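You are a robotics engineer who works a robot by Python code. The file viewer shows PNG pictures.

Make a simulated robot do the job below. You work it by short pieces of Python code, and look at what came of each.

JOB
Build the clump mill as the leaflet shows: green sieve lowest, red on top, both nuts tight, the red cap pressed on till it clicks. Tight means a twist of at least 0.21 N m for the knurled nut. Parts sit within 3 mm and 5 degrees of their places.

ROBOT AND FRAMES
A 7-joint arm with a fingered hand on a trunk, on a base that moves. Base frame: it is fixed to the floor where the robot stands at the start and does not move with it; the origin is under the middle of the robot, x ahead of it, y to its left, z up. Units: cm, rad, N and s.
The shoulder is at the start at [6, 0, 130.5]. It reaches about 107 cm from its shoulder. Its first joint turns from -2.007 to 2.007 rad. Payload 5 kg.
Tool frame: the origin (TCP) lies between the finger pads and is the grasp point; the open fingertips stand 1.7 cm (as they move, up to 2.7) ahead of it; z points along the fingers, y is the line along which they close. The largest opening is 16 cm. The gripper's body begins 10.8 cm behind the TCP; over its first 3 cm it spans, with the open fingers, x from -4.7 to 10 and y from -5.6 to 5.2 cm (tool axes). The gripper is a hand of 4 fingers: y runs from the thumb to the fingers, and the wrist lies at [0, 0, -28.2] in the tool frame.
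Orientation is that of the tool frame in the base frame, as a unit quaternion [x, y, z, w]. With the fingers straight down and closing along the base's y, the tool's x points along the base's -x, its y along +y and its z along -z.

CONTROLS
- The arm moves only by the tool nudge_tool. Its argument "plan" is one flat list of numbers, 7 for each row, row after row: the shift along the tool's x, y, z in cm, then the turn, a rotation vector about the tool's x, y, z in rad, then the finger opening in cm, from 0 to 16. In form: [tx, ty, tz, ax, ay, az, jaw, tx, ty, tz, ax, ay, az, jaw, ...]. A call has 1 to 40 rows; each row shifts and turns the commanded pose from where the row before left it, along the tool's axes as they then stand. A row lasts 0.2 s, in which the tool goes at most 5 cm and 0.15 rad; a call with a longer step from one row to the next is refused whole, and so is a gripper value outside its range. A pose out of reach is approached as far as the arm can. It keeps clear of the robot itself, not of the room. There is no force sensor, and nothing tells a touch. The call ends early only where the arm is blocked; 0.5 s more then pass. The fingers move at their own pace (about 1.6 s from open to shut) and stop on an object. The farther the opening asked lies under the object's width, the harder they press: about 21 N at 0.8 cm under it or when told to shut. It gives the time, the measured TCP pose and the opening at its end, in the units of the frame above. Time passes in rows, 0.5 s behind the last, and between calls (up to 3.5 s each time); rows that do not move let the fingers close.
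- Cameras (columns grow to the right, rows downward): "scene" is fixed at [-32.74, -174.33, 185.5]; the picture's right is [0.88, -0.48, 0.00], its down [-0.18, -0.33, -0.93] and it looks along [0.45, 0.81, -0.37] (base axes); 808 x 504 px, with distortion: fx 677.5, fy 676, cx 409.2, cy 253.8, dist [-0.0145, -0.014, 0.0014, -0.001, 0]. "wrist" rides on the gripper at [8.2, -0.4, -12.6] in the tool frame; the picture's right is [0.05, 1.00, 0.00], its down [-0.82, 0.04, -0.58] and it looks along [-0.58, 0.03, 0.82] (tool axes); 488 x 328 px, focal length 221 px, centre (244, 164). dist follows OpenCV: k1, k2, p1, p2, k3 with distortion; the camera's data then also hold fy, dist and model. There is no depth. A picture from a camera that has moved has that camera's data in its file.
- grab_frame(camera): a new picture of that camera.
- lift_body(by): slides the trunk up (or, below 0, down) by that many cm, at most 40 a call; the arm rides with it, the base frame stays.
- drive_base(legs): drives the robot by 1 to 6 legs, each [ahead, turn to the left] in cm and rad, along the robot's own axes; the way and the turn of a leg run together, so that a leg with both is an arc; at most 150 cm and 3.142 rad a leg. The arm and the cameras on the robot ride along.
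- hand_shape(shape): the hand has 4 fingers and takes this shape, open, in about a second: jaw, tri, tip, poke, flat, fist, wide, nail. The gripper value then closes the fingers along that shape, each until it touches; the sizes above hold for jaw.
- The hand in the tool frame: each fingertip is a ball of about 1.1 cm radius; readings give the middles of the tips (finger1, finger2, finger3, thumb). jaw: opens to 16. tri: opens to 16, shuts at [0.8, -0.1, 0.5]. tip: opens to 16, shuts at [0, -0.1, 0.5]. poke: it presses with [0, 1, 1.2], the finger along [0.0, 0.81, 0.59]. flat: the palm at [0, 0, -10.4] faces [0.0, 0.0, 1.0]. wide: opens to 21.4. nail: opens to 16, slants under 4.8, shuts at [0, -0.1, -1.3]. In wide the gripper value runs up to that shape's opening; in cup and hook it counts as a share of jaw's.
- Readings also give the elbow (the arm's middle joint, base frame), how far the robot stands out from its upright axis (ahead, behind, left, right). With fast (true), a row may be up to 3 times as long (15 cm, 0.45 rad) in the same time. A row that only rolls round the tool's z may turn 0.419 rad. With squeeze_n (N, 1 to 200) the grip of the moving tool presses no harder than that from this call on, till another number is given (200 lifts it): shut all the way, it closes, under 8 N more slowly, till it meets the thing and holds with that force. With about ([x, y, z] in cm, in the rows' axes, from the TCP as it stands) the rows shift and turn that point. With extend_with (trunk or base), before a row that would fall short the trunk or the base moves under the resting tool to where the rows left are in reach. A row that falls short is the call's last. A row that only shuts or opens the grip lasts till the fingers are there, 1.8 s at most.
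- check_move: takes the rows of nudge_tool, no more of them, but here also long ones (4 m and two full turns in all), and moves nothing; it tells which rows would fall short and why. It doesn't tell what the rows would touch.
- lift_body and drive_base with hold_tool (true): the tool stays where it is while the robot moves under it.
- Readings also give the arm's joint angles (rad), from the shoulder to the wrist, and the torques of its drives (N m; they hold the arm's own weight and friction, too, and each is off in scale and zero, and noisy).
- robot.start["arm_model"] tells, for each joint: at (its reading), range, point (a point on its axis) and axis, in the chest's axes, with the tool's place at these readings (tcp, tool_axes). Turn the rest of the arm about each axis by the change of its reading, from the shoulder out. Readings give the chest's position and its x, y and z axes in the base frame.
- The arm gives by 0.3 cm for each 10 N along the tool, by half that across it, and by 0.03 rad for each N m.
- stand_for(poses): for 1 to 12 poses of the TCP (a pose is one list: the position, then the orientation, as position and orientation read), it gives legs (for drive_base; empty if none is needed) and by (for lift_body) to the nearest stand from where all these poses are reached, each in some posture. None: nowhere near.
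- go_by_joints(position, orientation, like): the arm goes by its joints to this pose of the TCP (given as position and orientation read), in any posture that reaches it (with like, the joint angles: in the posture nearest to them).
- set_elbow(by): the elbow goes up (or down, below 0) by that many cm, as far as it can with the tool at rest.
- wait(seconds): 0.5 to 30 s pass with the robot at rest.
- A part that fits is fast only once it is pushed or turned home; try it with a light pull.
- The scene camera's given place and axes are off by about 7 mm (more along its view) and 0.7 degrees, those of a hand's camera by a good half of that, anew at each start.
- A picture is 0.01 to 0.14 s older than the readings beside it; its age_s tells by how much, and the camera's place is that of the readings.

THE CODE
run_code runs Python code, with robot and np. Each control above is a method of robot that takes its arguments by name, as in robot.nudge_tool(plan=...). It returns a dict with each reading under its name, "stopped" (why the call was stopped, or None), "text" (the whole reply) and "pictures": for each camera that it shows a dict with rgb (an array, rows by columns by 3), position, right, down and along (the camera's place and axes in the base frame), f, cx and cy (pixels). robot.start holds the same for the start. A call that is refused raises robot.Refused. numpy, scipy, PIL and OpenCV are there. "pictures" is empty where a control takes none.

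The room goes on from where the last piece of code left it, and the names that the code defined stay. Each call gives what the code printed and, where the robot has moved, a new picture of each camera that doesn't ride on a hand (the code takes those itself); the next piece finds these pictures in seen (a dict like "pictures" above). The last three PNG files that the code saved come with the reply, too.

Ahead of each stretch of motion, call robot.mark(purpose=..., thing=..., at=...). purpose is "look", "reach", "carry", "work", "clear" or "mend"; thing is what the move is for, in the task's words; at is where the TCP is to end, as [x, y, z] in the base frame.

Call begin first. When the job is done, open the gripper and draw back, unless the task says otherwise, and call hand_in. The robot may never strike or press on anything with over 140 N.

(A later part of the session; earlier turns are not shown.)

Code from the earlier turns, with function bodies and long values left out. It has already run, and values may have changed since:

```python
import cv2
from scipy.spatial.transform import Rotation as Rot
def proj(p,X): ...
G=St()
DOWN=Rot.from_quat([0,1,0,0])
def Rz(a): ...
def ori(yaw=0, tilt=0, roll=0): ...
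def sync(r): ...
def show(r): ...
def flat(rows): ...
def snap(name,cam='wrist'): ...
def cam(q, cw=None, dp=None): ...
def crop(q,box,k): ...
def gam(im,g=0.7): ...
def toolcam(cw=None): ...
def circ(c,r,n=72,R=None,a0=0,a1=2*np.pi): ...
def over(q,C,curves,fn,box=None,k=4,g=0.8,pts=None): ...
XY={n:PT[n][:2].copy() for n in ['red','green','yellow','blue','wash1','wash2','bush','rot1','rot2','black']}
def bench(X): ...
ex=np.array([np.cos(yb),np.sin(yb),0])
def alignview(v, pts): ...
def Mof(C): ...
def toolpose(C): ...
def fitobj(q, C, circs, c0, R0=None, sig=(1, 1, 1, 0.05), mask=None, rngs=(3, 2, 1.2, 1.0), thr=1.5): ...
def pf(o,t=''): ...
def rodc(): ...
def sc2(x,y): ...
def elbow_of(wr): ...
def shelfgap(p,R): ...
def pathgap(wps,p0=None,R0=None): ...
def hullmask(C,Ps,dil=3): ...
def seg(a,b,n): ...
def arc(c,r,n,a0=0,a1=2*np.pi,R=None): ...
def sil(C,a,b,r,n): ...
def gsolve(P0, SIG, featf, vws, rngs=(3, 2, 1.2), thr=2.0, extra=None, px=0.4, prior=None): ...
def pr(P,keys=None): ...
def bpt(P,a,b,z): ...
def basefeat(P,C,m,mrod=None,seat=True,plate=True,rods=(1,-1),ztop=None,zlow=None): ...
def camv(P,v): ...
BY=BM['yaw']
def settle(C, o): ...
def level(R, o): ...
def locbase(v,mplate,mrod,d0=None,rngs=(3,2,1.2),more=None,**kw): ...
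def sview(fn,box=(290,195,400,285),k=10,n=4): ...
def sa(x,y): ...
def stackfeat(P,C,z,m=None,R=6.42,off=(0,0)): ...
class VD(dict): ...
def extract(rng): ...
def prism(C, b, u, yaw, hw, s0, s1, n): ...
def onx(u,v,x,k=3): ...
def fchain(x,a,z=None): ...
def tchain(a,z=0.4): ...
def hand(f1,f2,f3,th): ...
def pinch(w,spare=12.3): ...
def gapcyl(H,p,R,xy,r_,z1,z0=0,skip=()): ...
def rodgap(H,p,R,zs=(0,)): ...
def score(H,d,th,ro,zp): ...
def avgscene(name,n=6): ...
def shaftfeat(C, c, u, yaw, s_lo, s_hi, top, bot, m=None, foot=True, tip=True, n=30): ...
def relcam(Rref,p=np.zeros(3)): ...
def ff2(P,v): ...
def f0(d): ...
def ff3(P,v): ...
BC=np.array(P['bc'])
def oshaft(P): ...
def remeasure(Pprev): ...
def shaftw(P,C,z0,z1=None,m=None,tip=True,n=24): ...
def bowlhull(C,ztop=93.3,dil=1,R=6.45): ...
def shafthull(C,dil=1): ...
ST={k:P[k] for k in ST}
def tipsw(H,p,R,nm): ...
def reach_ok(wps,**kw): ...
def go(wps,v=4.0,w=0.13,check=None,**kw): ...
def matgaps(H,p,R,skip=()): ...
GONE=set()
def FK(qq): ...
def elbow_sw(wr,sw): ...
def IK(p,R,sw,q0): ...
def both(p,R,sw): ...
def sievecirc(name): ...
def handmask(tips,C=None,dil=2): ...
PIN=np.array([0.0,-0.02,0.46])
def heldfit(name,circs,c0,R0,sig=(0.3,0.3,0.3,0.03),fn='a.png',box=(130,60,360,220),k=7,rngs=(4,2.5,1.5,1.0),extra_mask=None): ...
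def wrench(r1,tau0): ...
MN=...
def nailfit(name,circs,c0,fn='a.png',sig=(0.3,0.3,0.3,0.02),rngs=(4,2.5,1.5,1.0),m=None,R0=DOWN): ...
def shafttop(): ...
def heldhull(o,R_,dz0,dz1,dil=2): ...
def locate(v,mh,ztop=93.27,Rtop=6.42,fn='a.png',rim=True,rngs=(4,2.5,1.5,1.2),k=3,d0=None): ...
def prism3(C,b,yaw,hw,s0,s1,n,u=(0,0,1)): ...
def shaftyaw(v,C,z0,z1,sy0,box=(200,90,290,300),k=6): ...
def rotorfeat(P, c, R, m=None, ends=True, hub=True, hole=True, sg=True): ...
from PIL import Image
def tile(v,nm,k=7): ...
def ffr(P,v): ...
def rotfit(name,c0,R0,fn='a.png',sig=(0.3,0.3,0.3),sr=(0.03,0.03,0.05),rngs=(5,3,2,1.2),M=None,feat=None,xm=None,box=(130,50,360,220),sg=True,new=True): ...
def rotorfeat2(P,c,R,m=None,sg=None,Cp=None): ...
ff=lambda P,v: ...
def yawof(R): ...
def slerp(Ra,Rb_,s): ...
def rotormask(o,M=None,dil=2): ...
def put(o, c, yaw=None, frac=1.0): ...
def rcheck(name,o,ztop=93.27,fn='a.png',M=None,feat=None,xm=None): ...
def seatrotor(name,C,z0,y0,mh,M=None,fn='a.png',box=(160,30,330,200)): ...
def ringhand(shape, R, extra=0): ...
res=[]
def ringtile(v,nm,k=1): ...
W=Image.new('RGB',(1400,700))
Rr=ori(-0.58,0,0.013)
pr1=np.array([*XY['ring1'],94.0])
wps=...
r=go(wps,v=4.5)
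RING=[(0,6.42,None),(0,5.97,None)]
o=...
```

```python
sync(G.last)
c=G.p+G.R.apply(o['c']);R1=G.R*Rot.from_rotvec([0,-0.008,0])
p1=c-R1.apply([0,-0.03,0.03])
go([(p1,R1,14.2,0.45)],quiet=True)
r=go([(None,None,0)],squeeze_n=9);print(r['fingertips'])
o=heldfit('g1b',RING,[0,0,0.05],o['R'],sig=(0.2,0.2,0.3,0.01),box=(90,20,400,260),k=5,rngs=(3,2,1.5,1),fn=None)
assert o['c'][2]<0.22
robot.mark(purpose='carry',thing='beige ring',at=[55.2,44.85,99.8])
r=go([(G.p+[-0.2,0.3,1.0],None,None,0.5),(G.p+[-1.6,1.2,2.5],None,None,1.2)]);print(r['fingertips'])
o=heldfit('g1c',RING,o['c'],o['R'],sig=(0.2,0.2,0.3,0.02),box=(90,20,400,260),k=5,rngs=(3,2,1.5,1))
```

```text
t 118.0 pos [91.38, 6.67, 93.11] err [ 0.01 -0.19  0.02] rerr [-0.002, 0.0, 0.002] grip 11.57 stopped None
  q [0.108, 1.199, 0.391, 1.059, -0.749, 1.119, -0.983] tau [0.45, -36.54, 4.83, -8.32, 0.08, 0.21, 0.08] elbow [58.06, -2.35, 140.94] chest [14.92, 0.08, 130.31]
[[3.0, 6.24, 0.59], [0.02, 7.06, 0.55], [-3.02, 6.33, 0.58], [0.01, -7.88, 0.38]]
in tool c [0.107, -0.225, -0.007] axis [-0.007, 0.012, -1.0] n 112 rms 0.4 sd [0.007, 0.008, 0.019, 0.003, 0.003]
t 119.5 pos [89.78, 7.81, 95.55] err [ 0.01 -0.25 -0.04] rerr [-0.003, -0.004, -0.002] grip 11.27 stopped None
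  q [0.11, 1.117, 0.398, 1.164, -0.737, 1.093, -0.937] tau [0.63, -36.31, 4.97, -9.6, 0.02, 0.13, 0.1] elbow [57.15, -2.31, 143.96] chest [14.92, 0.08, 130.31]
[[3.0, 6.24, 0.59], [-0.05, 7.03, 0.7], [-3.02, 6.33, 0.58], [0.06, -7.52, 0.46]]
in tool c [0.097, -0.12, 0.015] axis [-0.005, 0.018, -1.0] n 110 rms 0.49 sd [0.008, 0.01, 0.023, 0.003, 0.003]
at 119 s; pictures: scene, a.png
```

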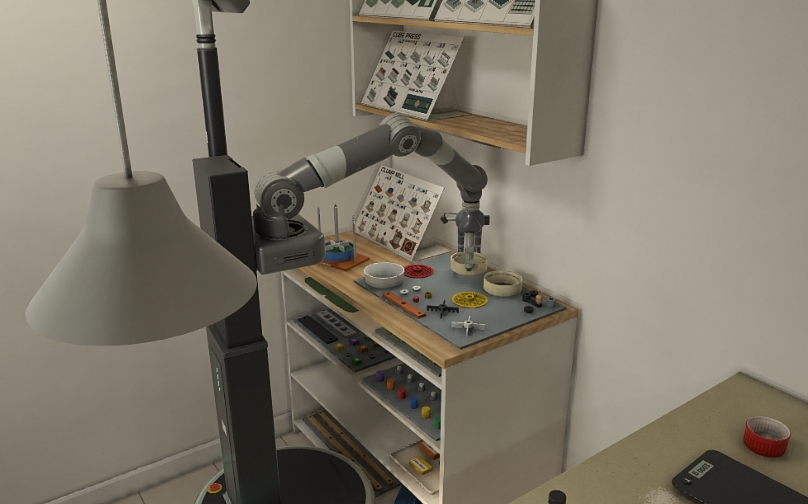

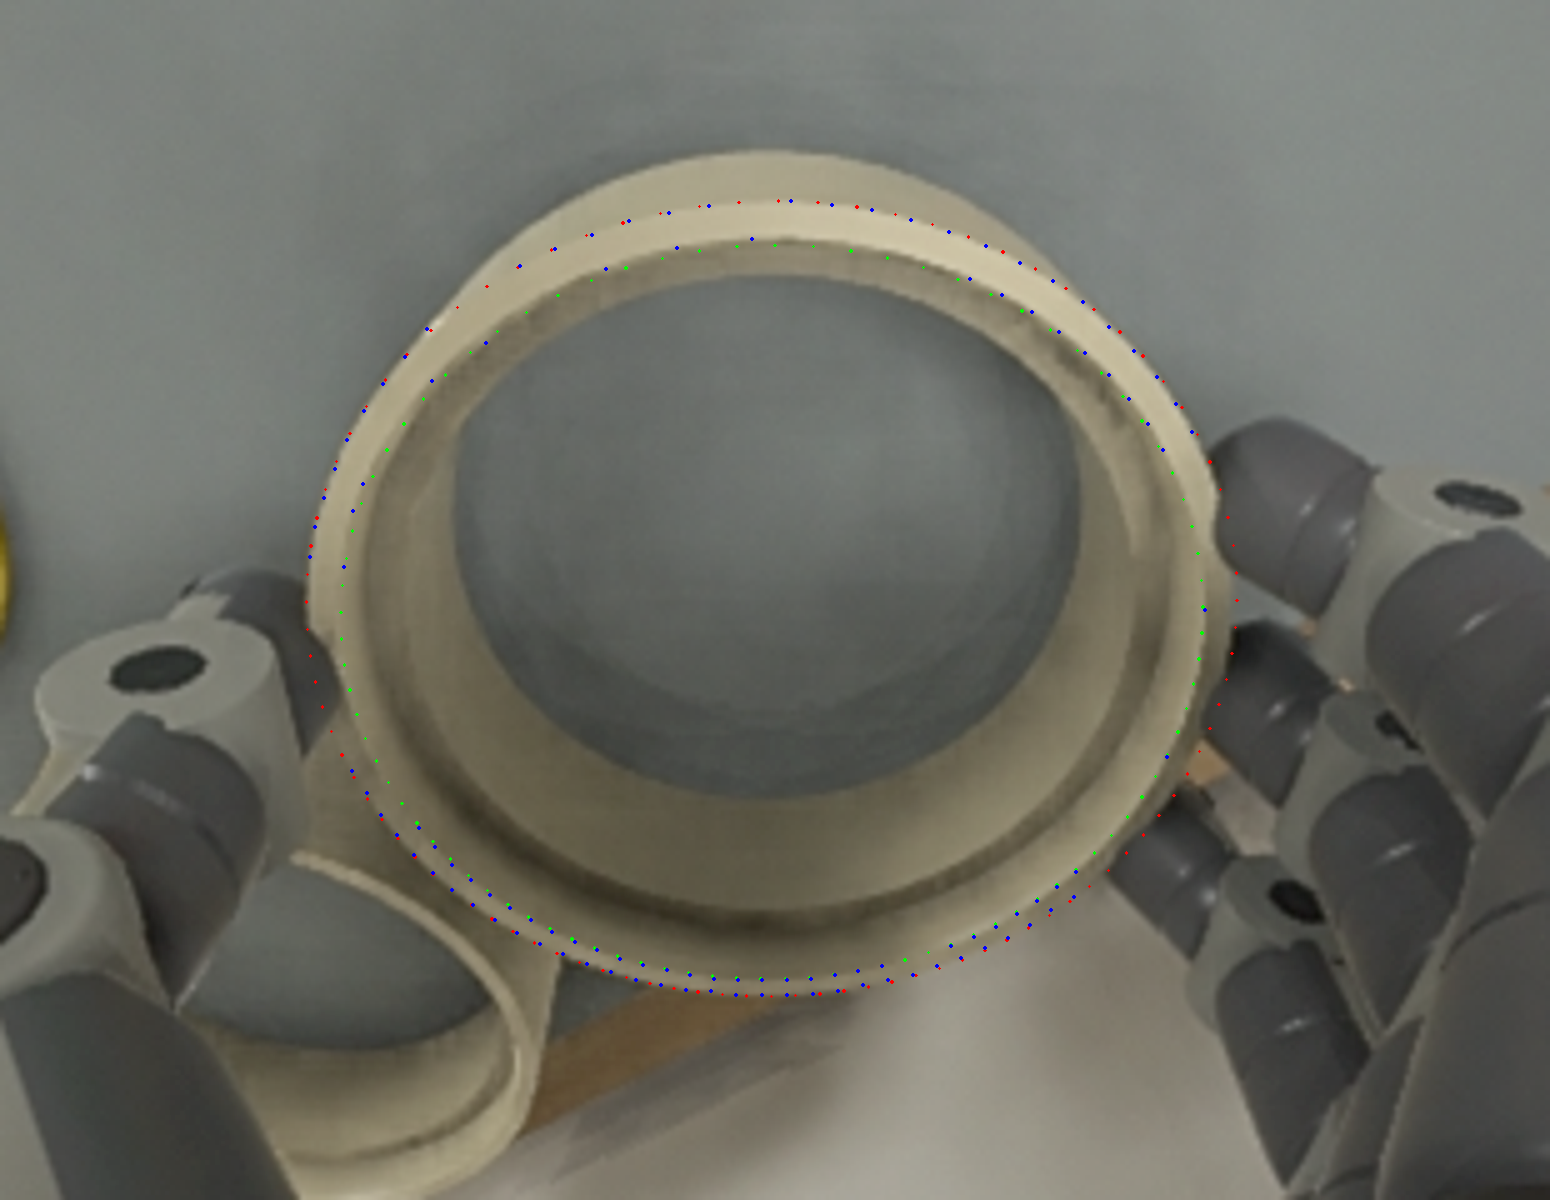

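```python
sync(G.last);GONE.add('ring1')
RING=[(0,6.42,None),(0,6.01,None)]
Rl=Rz(-0.17)*level(G.R,o);pt=np.array([55.19,44.86,101.4])-Rl.apply(o['c']);R0_=G.R
wps=[([81,12.5,97.2],None,None,3.5),([70.5,19,105.5],slerp(R0_,Rl,0.4),None),([63,27,114],Rl,None),([58,38,116.2],Rl,None),(pt+[0.3,-1,14.8],Rl,None,3.3),(pt+[0,0,13.2],Rl,None,2.0),(pt+[0,0,1.5],Rl,None,3.0),(pt,Rl,None,0.9)]
print(pathgap(wps)[0].min())
r=go(wps,v=4.4);print(r['fingertips'])
def ringmask(o,R_=6.45,h=4.3,Ri=5.3):
    T=toolcam();m=heldhull(o,R_,0,-h,1)
    a=hullmask(T,[o['c']+o['R'].apply(circ([0,0,-1.1],Ri))],0);b=hullmask(T,[o['c']+o['R'].apply(circ([0,0,-h],Ri))],0)
    return m&~(cv2.erode((a&b).astype(np.uint8),np.ones((3,3)))>0)
o=heldfit('g1d',RING,o['c'],o['R'],sig=(0.2,0.2,0.3,0.02),box=(90,20,400,260),k=5,rngs=(3,2,1.5,1),fn=None,extra_mask=shafthull(cam(snap('g1d')),2))
mh=handmask(G.pics['g1d']['tips'])|ringmask(o)
L=locate('g1d',mh,fn='a.png')
print('ring',G.p+G.R.apply(o['c']),'axis',G.R.apply(o['axis']))
```

```text
7.5
t 124.5 pos [55.09, 44.82, 101.35] err [-0.25 -0.06 -0.07] rerr [0.005, -0.001, 0.011] grip 11.21 stopped None
  q [-0.534, 0.761, 0.503, 1.763, -0.752, 0.85, 0.267] tau [1.32, -29.41, 5.9, -7.34, -0.1, -0.12, 0.15] elbow [44.9, 16.87, 156.19] chest [14.9, 0.09, 130.32]
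[[2.99, 6.25, 0.56], [-0.05, 7.03, 0.7], [-3.02, 6.33, 0.58], [0.06, -7.52, 0.46]]
in tool c [0.02, -0.114, 0.182] axis [-0.007, 0.027, -1.0] n 105 rms 0.28 sd [0.007, 0.008, 0.017, 0.003, 0.003]
loc n 134 rms 0.27 d [0.049, -0.025, -0.145, 0.001, -0.001, -0.002] sd [0.005, 0.004, 0.015, 0.001, 0.001, 0.001]
ring [ 54.9   44.72 100.98] axis [ 0. -0.  1.]
at 124 s; pictures: scene, a.png
```

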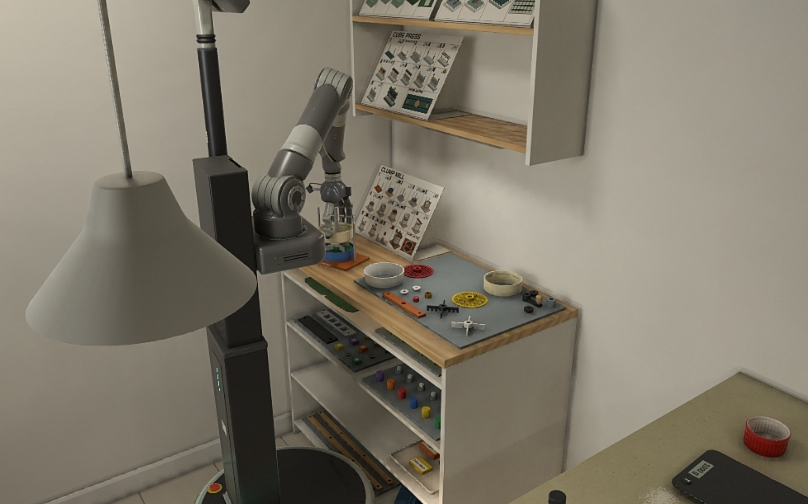

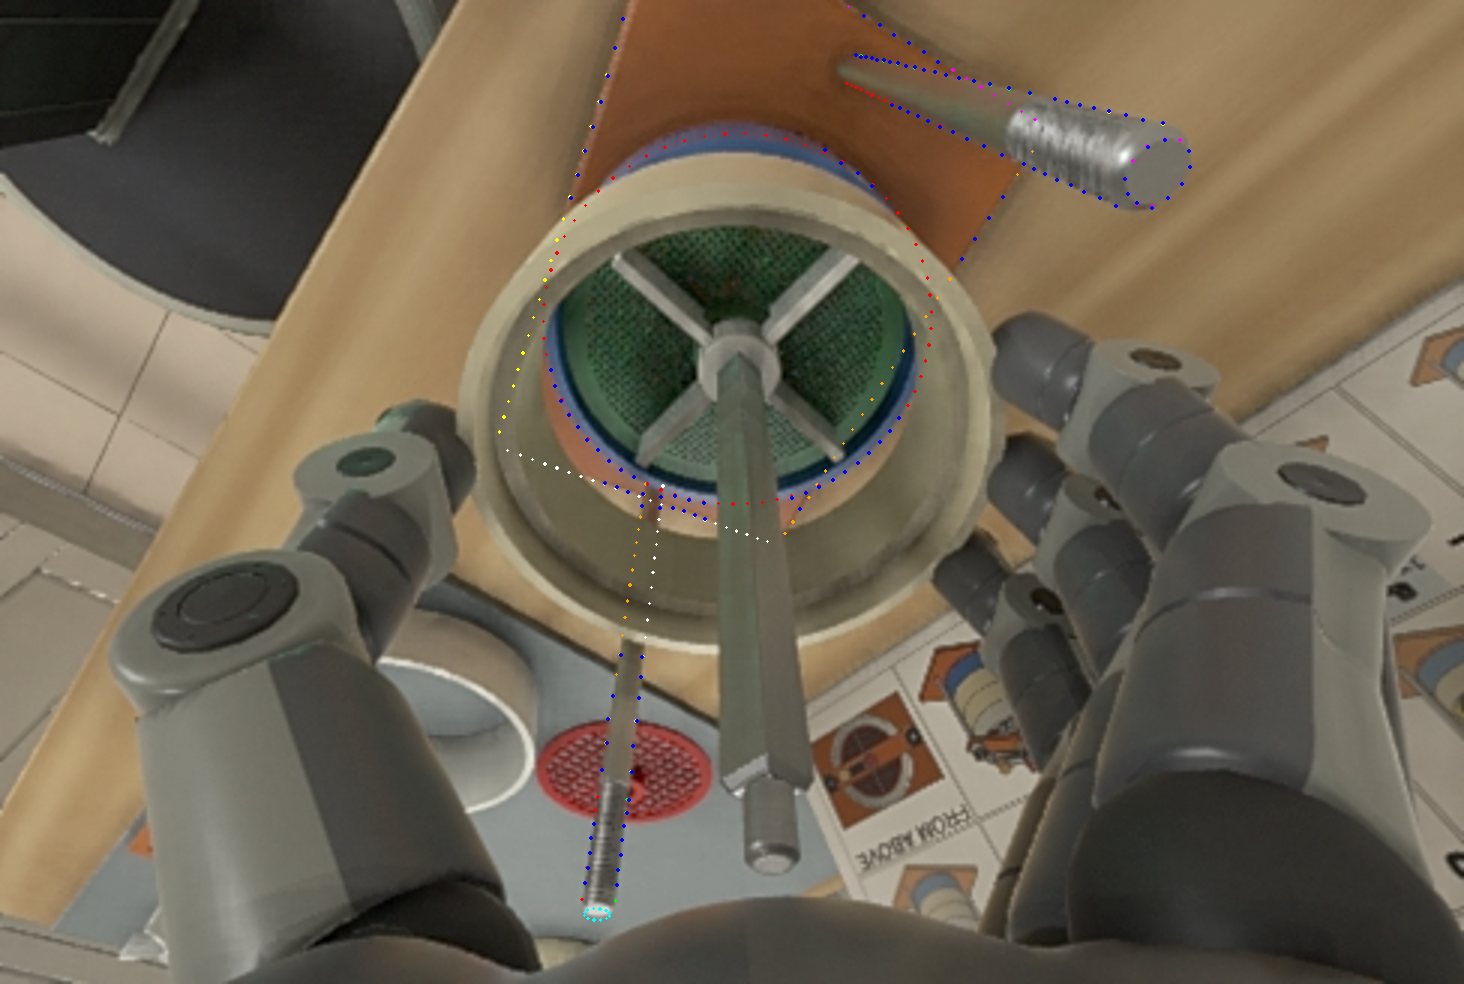

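```python
def ringcheck(name,o,ztop,fn='a.png',circs=None,mk=None,Rtop=6.42,Ri=6.01):
    q=snap(name)
    o=fitobj(q,toolcam(),circs or RING,o['c'],o['R'],mask=handmask(q['tips'])|shafthull(cam(q),2),sig=(0.2,0.2,0.3,0.02),rngs=(3,2,1.5,1));pf(o,'in tool')
    mh=handmask(q['tips'])|(mk or ringmask)(o)
    L=locate(name,mh,ztop=ztop,fn=None)
    b=fitobj(q,L['C'],[(0,Rtop,None),(0,Ri,None)],[*BC,ztop],mask=mh|shafthull(L['C'],2),sig=(0.1,0.1,0.03,0.003),rngs=(2,1.5,1));pf(b,'rim below')
    print('held',(G.p+G.R.apply(o['c'])).round(3).tolist(),'axis',G.R.apply(o['axis']).round(3).tolist(),'tcp',G.p)
    if fn: over(q,L['C'],b['curves']+[G.p+G.R.apply(c_) for c_ in o['curves']],fn,(110,20,380,328),4,pts=np.r_[b['pts'],o['pts']])
    return o,b,L
p1=np.array([55.19,44.86,0])-G.R.apply(o['c']);p1[2]=99.8
r=go([(p1+[0,0,0.7],None,None),(p1,None,None,0.4)]);print(r['fingertips'])
o,b,L=ringcheck('g1e',o,93.25)
```

```text
t 125.6 pos [55.34, 44.97, 99.96] err [0.06 0.04 0.16] rerr [-0.001, 0.002, 0.001] grip 11.21 stopped None
  q [-0.543, 0.789, 0.489, 1.752, -0.759, 0.831, 0.278] tau [1.0, -30.11, 5.56, -7.49, -0.08, 0.07, 0.13] elbow [45.54, 17.45, 155.09] chest [14.9, 0.09, 130.32]
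[[2.99, 6.25, 0.56], [-0.05, 7.03, 0.7], [-3.02, 6.33, 0.58], [0.06, -7.52, 0.46]]
in tool c [0.018, -0.12, 0.177] axis [-0.008, 0.025, -1.0] n 105 rms 0.27 sd [0.007, 0.008, 0.017, 0.003, 0.003]
loc n 110 rms 0.27 d [0.033, -0.092, -0.067, 0.0, 0.001, -0.002] sd [0.005, 0.004, 0.015, 0.001, 0.001, 0.001]
rim below c [55.263, 44.797, 93.182] axis [0.003, -0.0, 1.0] n 59 rms 0.16 sd [0.014, 0.016, 0.03, 0.003, 0.004]
held [55.181, 44.828, 99.661] axis [0.004, -0.003, 1.0] tcp [55.27 44.9  99.84]
at 126 s; pictures: scene, a.png
```

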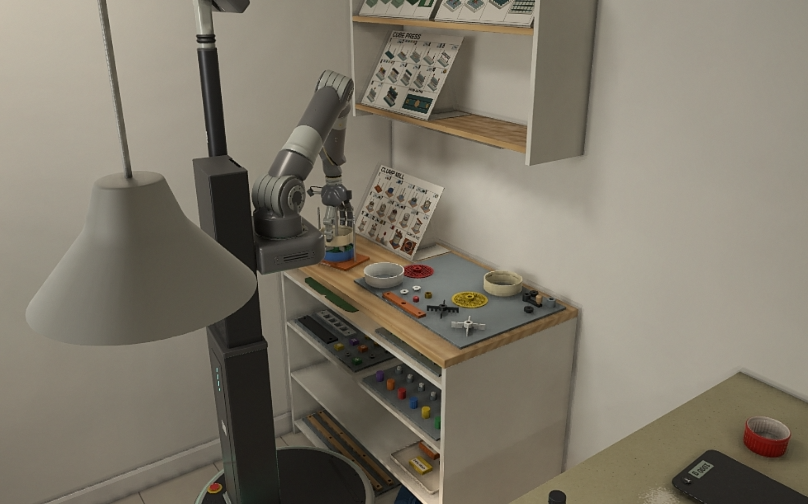

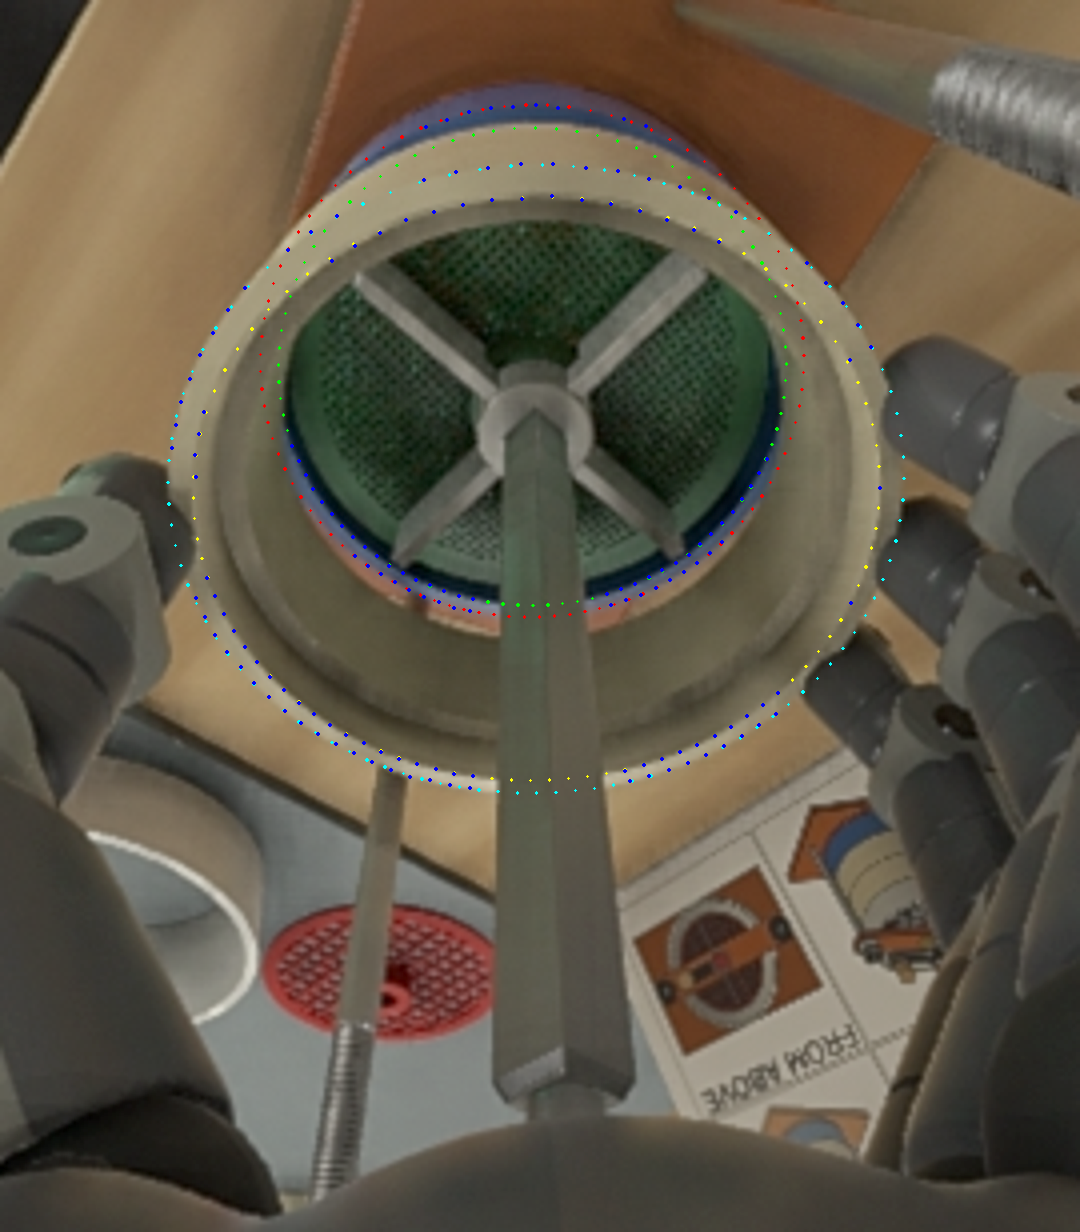

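```python
r=go([(G.p+[0.02,-0.05,-0.1],None,None)],quiet=True) if False else None
rows=[list(G.R.inv().apply([0.02,-0.05,-0.1]))+[0,0,0,12.0],[0,0,0,0,0,0,12.0]]
r=robot.nudge_tool(plan=flat(rows));G.last=r;G.jaw=12.0;show(r);print(r['fingertips'])
o,b,L=ringcheck('g1f',o,93.25)
```

```text
t 126.5 pos [55.37, 44.85, 99.89] err [ 0.1  -0.05  0.05] rerr [-0.001, 0.002, 0.002] grip 11.93 stopped None
  q [-0.541, 0.791, 0.487, 1.752, -0.759, 0.829, 0.278] tau [0.54, -28.93, 5.38, -7.86, -0.11, 0.17, 0.07] elbow [45.54, 17.45, 155.09] chest [14.91, 0.1, 130.33]
[[3.0, 6.71, 0.59], [-0.01, 7.24, 0.75], [-3.01, 6.75, 0.72], [-0.02, -7.83, 0.37]]
in tool c [-0.019, -0.189, 0.491] axis [0.03, -0.006, -1.0] n 34 rms 0.43 sd [0.011, 0.013, 0.033, 0.007, 0.006]
loc n 101 rms 0.29 d [-0.058, -0.048, -0.085, 0.0, 0.001, -0.002] sd [0.005, 0.005, 0.022, 0.001, 0.001, 0.001]
rim below c [55.179, 44.757, 93.2] axis [0.004, 0.0, 1.0] n 42 rms 0.35 sd [0.01, 0.013, 0.038, 0.003, 0.005]
held [55.264, 44.716, 99.348] axis [-0.045, -0.0, 0.999] tcp [55.37 44.86 99.84]
at 126 s; pictures: scene, a.png
```

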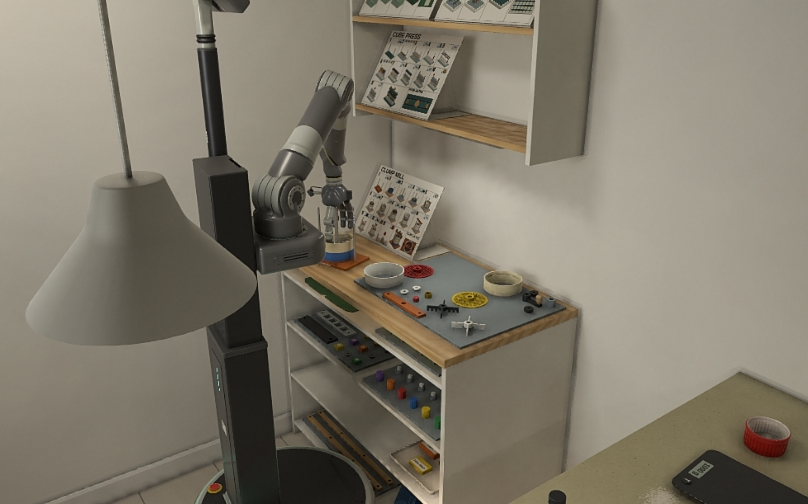

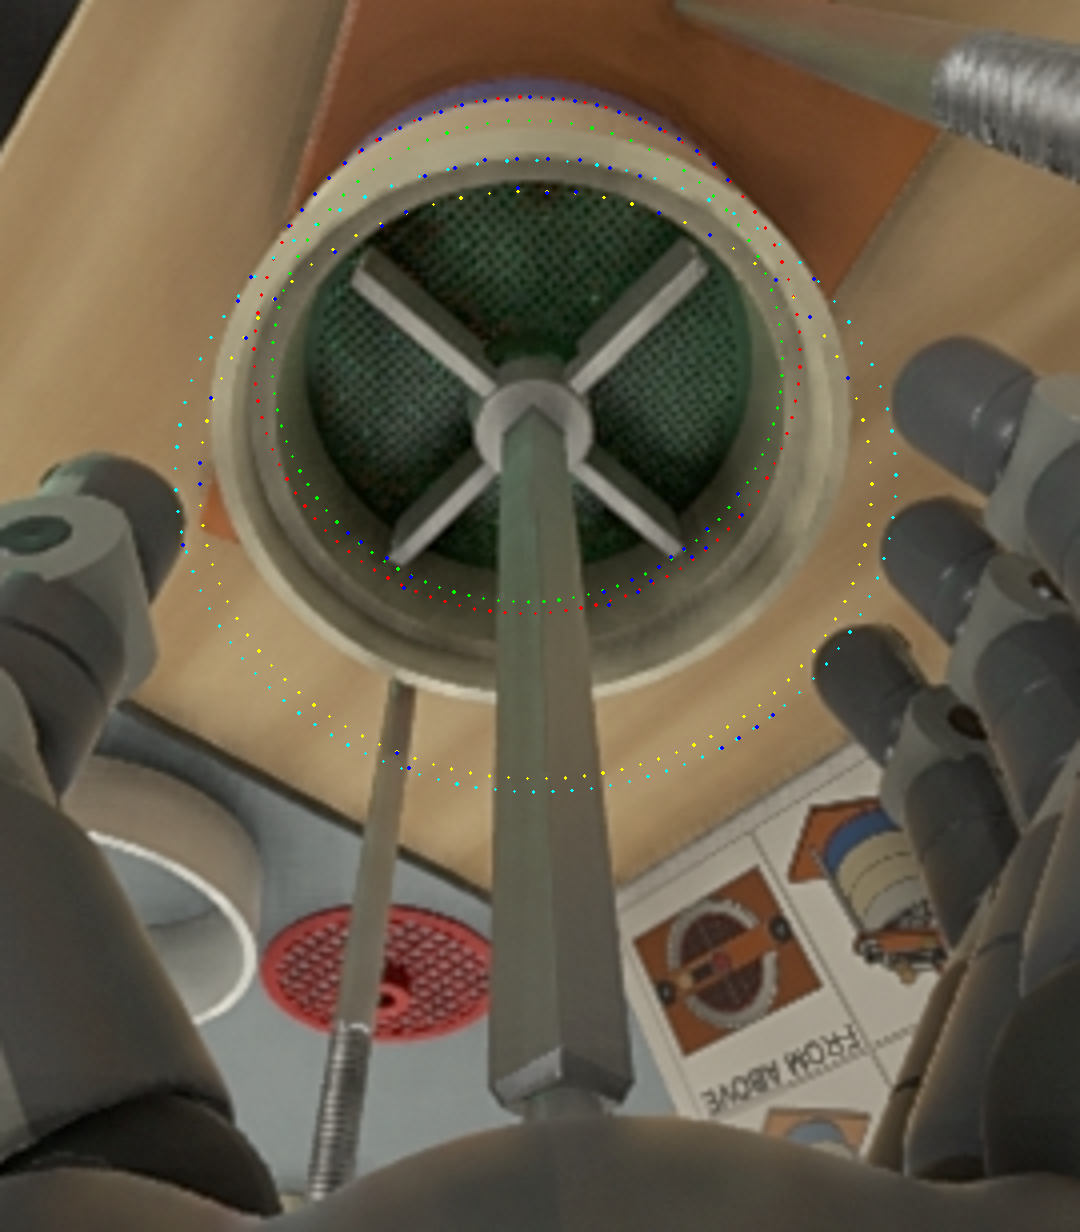

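```python
def seatcheck(name,z0,circs,ztop,Rtop=6.42,fn='a.png',new=True,box=(130,10,360,220)):
    q=snap(name) if new else G.pics[name];mh=handmask(q['tips'])
    L=locate(name,mh,ztop=ztop,Rtop=Rtop+0.05,rim=False,fn=None)
    b=fitobj(q,L['C'],circs,[*BC,z0],mask=mh|shafthull(L['C'],2),sig=(0.2,0.2,0.4,0.03),rngs=(4,2.5,1.5,1));pf(b,'seated')
    if fn: over(q,L['C'],b['curves'],fn,box,6,pts=b['pts'])
    return b,L
b,L=seatcheck('g1f',96.85,RING,96.85,new=False)
sview('b.png',box=(310,200,375,275),k=12,n=8)
```

```text
loc n 99 rms 0.27 d [-0.056, -0.051, -0.071, 0.0, 0.001, -0.001] sd [0.005, 0.005, 0.023, 0.001, 0.001, 0.001]
seated c [55.214, 44.771, 96.928] axis [0.01, -0.005, 1.0] n 147 rms 0.32 sd [0.007, 0.007, 0.014, 0.003, 0.003]
at 126 s; pictures: a.png, b.png
```

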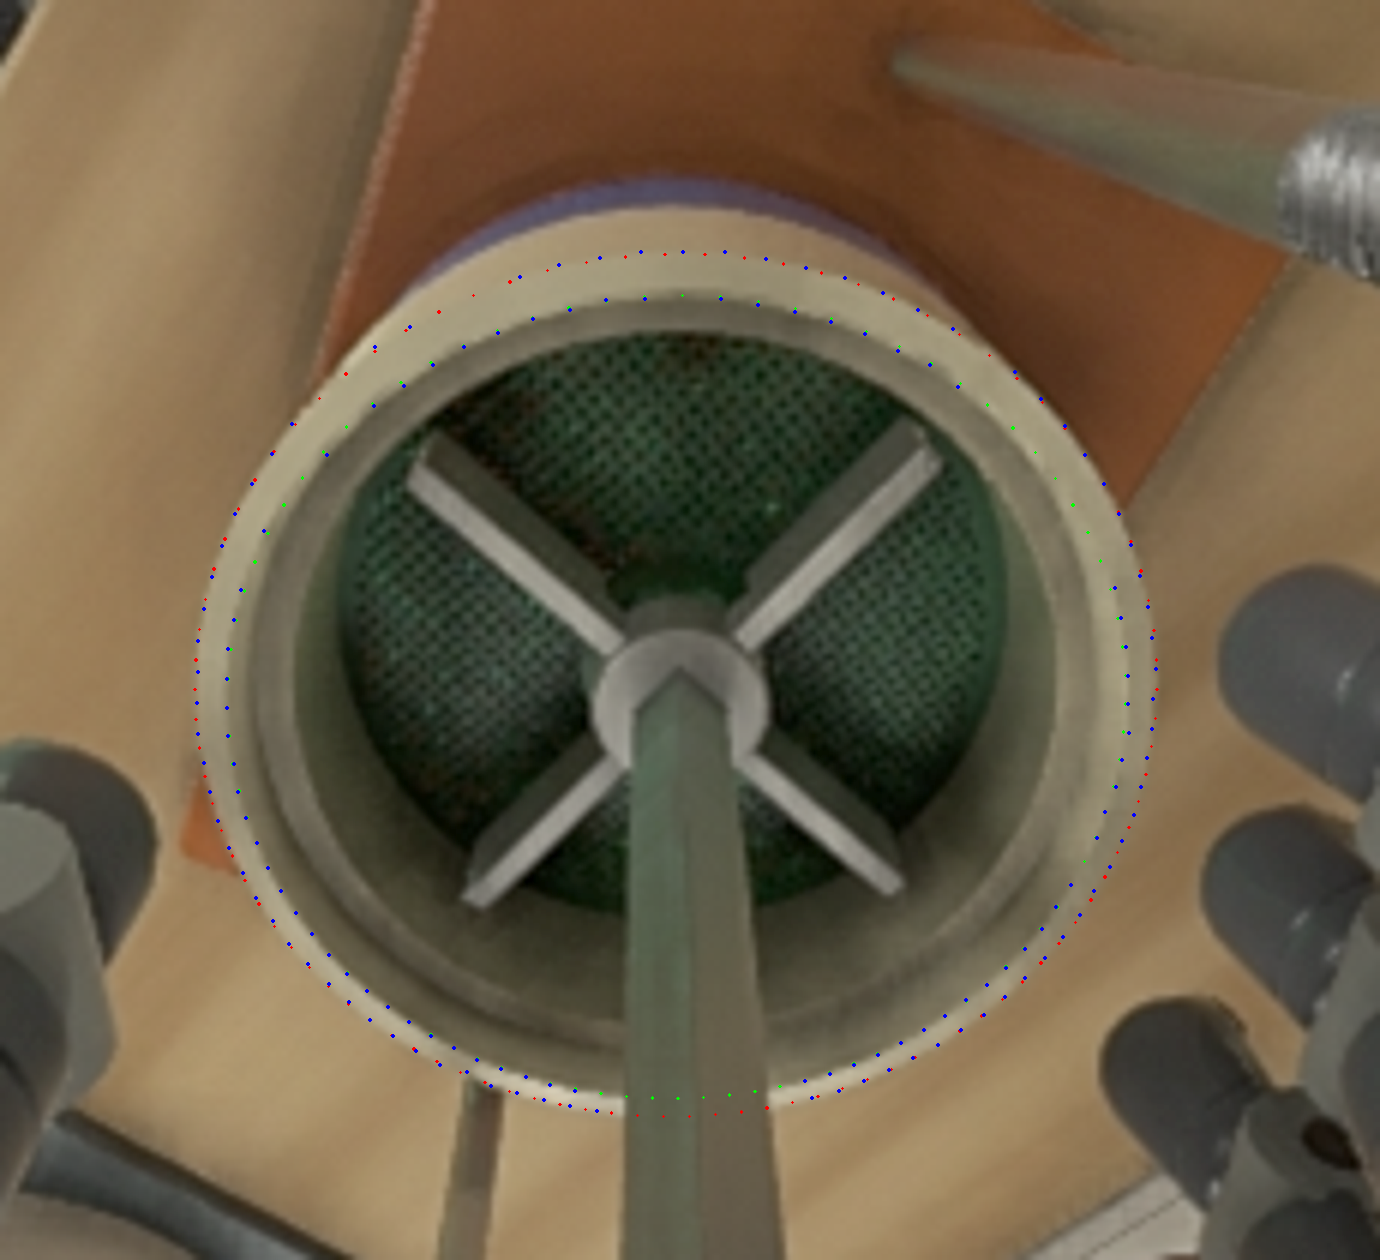

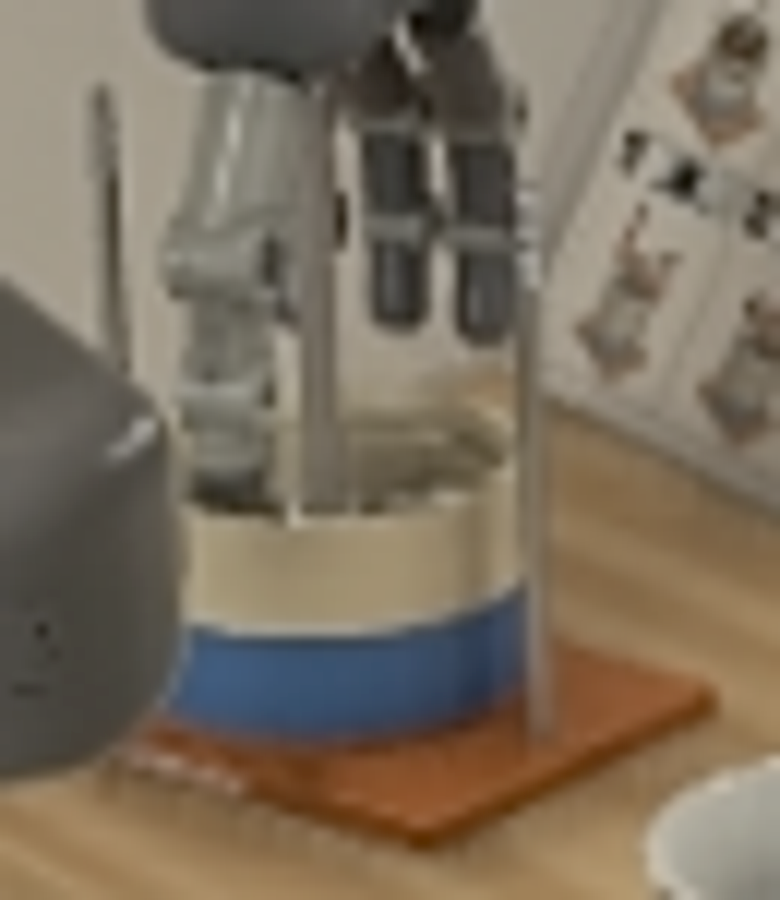

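```python
RC=np.array([55.21,44.79])
for v in ['V','W','X','Y','Z','A2']:
    q=G.pics[v];R=Rot.from_quat(q['quat']);print(v,q['tcp'],'up in tool',R.inv().apply([0,0,1]).round(3),'yaw',round(yawof(R*DOWN.inv()),2),q['tips'][1],q['tips'][3])
    if v in 'WXYZ':
        oo=fitobj(q,toolcam(),sievecirc('green'),[0,-0.1,-1.0],DOWN,mask=MN,sig=(0.3,0.3,0.3,0.02),rngs=(4,2.5,1.5,1.0));pf(oo)
for yaw in(-0.1,-0.3,-0.45):
    for sp in(12.3,10.5): print(yaw,sp,matgaps(pinch(2.8,sp),[*XY['yellow'],89.15],ori(yaw),skip=('yellow','mat')))
```

```text
V [76.67  4.65 91.41] up in tool [-0.64  0.04 -0.76] yaw 0.31 [-0.03, 2.53, 0.74] [0.04, -1.8, 0.32]
W [76.57  5.31 93.84] up in tool [ 0. -0. -1.] yaw -0.2 [0.0, 3.01, -1.18] [0.01, -3.85, -0.93]
 c [-0.06, -0.231, -0.952] axis [0.005, -0.0, -1.0] n 41 rms 0.48 sd [0.014, 0.011, 0.027, 0.014, 0.007]
X [76.67  5.27 89.14] up in tool [-0. -0. -1.] yaw -0.45 [-0.04, 2.19, -1.19] [0.03, -2.57, -1.43]
 c [0.012, -0.014, -1.058] axis [0.0, -0.001, -1.0] n 129 rms 0.27 sd [0.006, 0.006, 0.011, 0.003, 0.002]
Y [76.82  5.53 92.21] up in tool [-0. -0. -1.] yaw -0.45 [0.0, 2.01, -1.26] [0.03, -2.57, -1.43]
 c [0.032, -0.145, -1.017] axis [0.004, -0.014, -1.0] n 122 rms 0.26 sd [0.006, 0.006, 0.012, 0.003, 0.002]
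Z [ 55.45  45.04 100.14] up in tool [ 0.01 -0.01 -1.  ] yaw -0.45 [-0.02, 1.87, -1.19] [0.03, -2.57, -1.43]
 c [0.028, -0.133, -0.989] axis [0.009, -0.013, -1.0] n 95 rms 0.37 sd [0.007, 0.007, 0.015, 0.003, 0.003]
A2 [ 55.33  44.96 100.15] up in tool [ 0.01 -0.01 -1.  ] yaw -0.45 [0.05, 3.21, -1.07] [-0.06, -3.49, -1.43]
-0.1 12.3 {'yellowhub': (-0.1, 'f2')}
-0.1 10.5 {'yellowhub': (-0.1, 'f2')}
-0.3 12.3 {'yellowhub': (-0.1, 'f2')}
-0.3 10.5 {'yellowhub': (-0.1, 'f2')}
-0.45 12.3 {'ring2': (1.7, 'f3'), 'yellowhub': (-0.1, 'f2')}
-0.45 10.5 {'ring2': (1.5, 'f3'), 'yellowhub': (-0.1, 'f2')}
at 126 s; pictures: none, as the robot has not moved
```

```python
robot.mark(purpose='clear',thing='beige ring',at=[57,41,113])
go([([55.3,44.86,109.3],None,12.4,3.5),([55.5,44.4,112.5],None,None,3.3),([57.5,40,113.2],None,None)],quiet=True)
robot.mark(purpose='reach',thing='yellow sieve',at=[*XY['yellow'],89.15])
r=robot.hand_shape(shape='nail');G.last=r;G.jaw=16
Ry=ori(-0.35);py=np.array([*XY['yellow'],90.5])
wps=[([69,13,105],Ry,7),(py+[-1.5,3.5,6.5],Ry,4.0),(py+[0,0,2.5],Ry,4.0,2.7),(py,Ry,4.0,1.0)]
r=go(wps,v=4.5);print(r['fingertips'])
o=nailfit('y1',sievecirc('yellow'),G.R.inv().apply(np.array([*XY['yellow'],90.22])-G.p),sig=(0.4,0.4,0.4,0.01))
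print(np.array(r['position'])+G.R.apply(o['c']))
```

```text
t 133.1 pos [78.68, -9.64, 90.73] err [-0.07 -0.07  0.23] rerr [-0.004, 0.001, -0.004] grip 3.96 stopped None
  q [0.469, 1.0, 0.412, 1.613, -0.789, 0.764, -1.161] tau [0.75, -32.3, 4.81, -6.22, 0.06, -0.15, 0.13] elbow [52.46, -13.91, 148.4] chest [14.97, -0.09, 130.43]
[[3.01, 12.51, -1.54], [0.02, 3.06, -1.17], [-3.08, 12.26, -1.25], [-0.05, -3.3, -1.27]]
in tool c [-0.131, 0.188, 0.623] axis [0.008, -0.004, -1.0] n 131 rms 0.2 sd [0.006, 0.005, 0.012, 0.003, 0.002]
[78.87 -9.51 90.11]
at 133 s; pictures: scene, a.png
```

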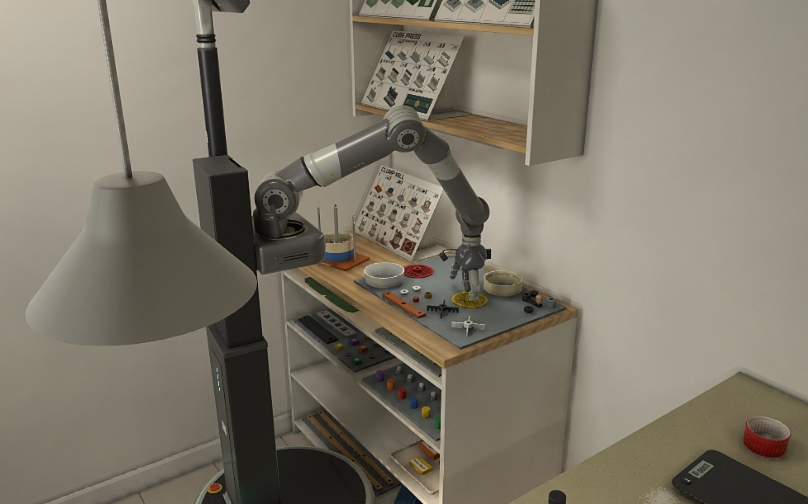

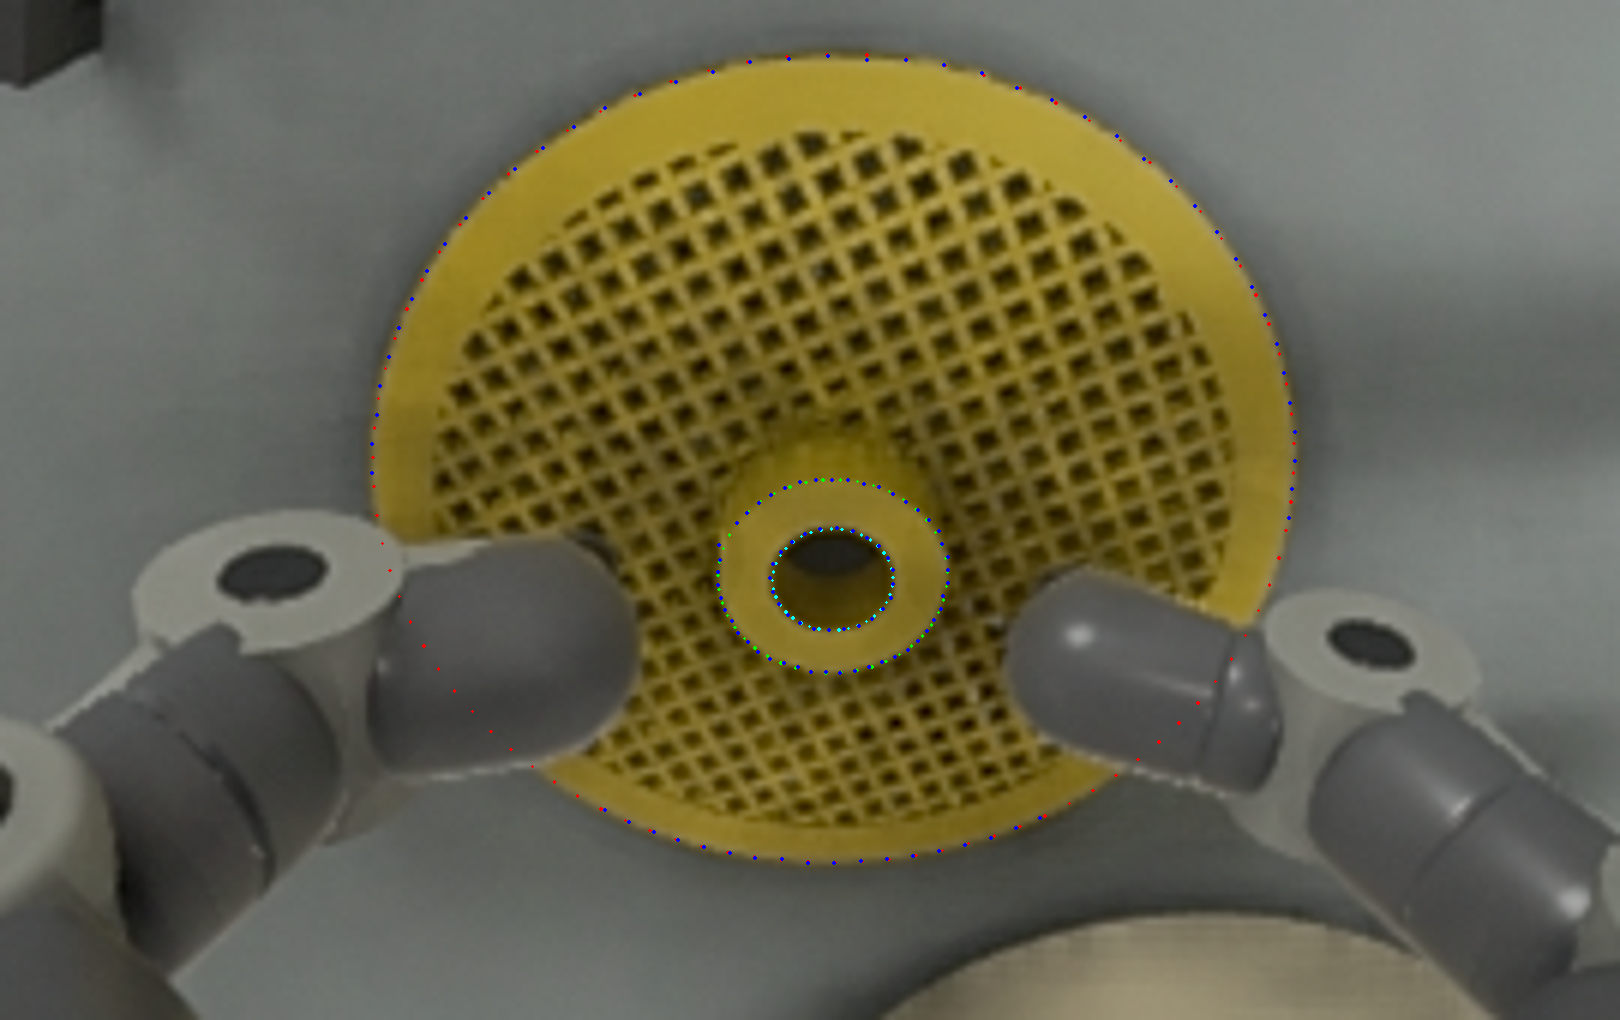

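```python
sync(G.last);tau0=G.last['joint torques']
d=G.R.apply(o['c']-[0,-0.03,-1.08])
r=go([(G.p+d*[1,1,0.5],None,4.0),(G.p+d,None,3.7,0.5)]);print(r['fingertips'])
o=nailfit('y2',sievecirc('yellow'),[0,0,-1.05],sig=(0.3,0.3,0.3,0.01))
```

```text
t 134.2 pos [78.7, -9.47, 89.19] err [-0.18  0.02  0.16] rerr [0.0, 0.0, 0.0] grip 3.73 stopped None
  q [0.459, 1.033, 0.4, 1.597, -0.794, 0.742, -1.147] tau [0.34, -32.4, 5.39, -5.43, -0.11, 0.1, 0.19] elbow [53.14, -14.14, 147.23] chest [14.95, -0.09, 130.43]
[[3.01, 12.51, -1.54], [-0.05, 2.87, -1.24], [-3.02, 12.06, -1.16], [-0.01, -3.2, -1.36]]
in tool c [-0.119, 0.054, -1.043] axis [0.006, -0.003, -1.0] n 124 rms 0.19 sd [0.006, 0.005, 0.011, 0.003, 0.002]
at 134 s; pictures: scene, a.png
```

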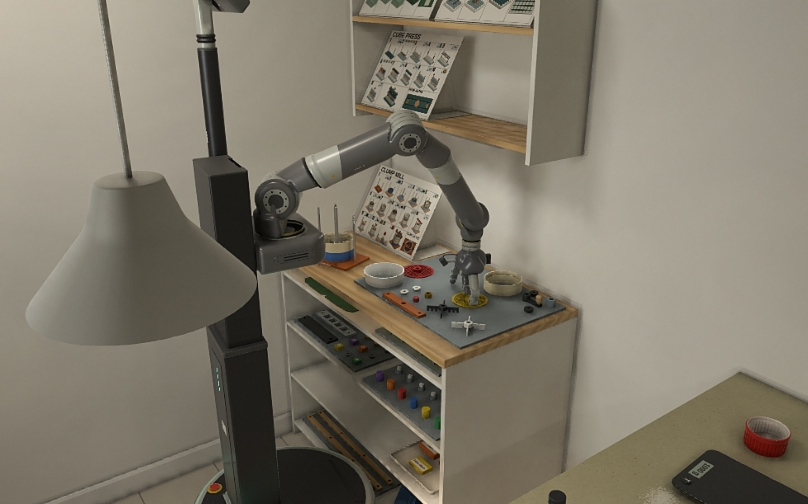

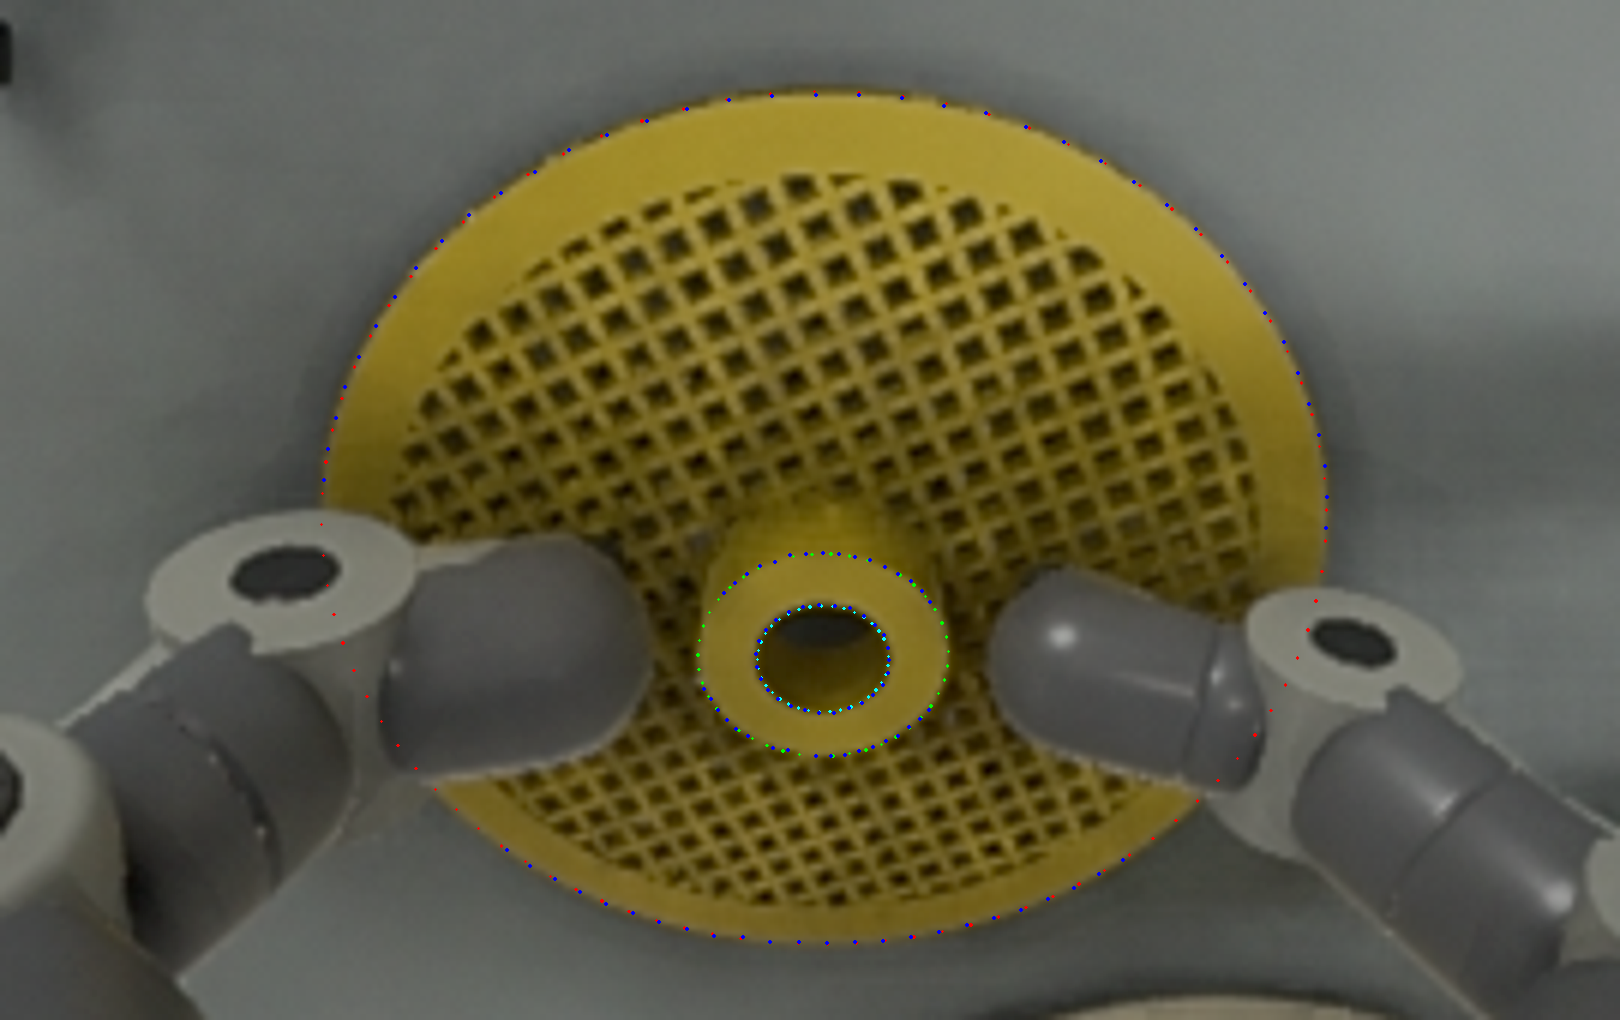

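```python
d=G.R.apply([-0.12,0.04,0.0])
go([(G.p+d,None,3.4),(None,None,0)],squeeze_n=5,quiet=True);print(G.last['fingertips'],G.last['grip_width'])
o=nailfit('y3',sievecirc('yellow'),[0,0,-1.05],sig=(0.3,0.3,0.3,0.01),fn=None)
robot.mark(purpose='carry',thing='yellow sieve',at=[55.2,44.9,100.0])
r=go([(G.p+[0,0,3.2],None,None,0.8)]);print(r['fingertips'])
o=nailfit('y4',sievecirc('yellow'),o['c'],sig=(0.3,0.3,0.3,0.03))
```

```text
[[2.95, 11.4, -0.68], [-0.02, 1.98, -1.26], [-3.02, 11.41, -0.7], [-0.02, -2.54, -1.39]] 2.17
in tool c [0.073, -0.07, -1.066] axis [0.006, -0.004, -1.0] n 125 rms 0.19 sd [0.006, 0.006, 0.01, 0.003, 0.002]
t 137.2 pos [78.91, -9.46, 92.41] err [-0.09  0.03  0.18] rerr [0.002, -0.0, 0.0] grip 2.12 stopped None
  q [0.471, 0.976, 0.421, 1.614, -0.778, 0.789, -1.178] tau [0.35, -32.25, 5.81, -6.6, 0.09, 0.16, 0.17] elbow [51.74, -13.9, 149.12] chest [14.98, -0.11, 130.43]
[[3.01, 10.08, 0.11], [-0.02, 1.98, -1.26], [-3.08, 10.15, 0.15], [-0.02, -2.54, -1.39]]
in tool c [0.092, -0.076, -1.052] axis [0.009, -0.013, -1.0] n 121 rms 0.28 sd [0.006, 0.006, 0.012, 0.003, 0.002]
at 137 s; pictures: scene, a.png
```

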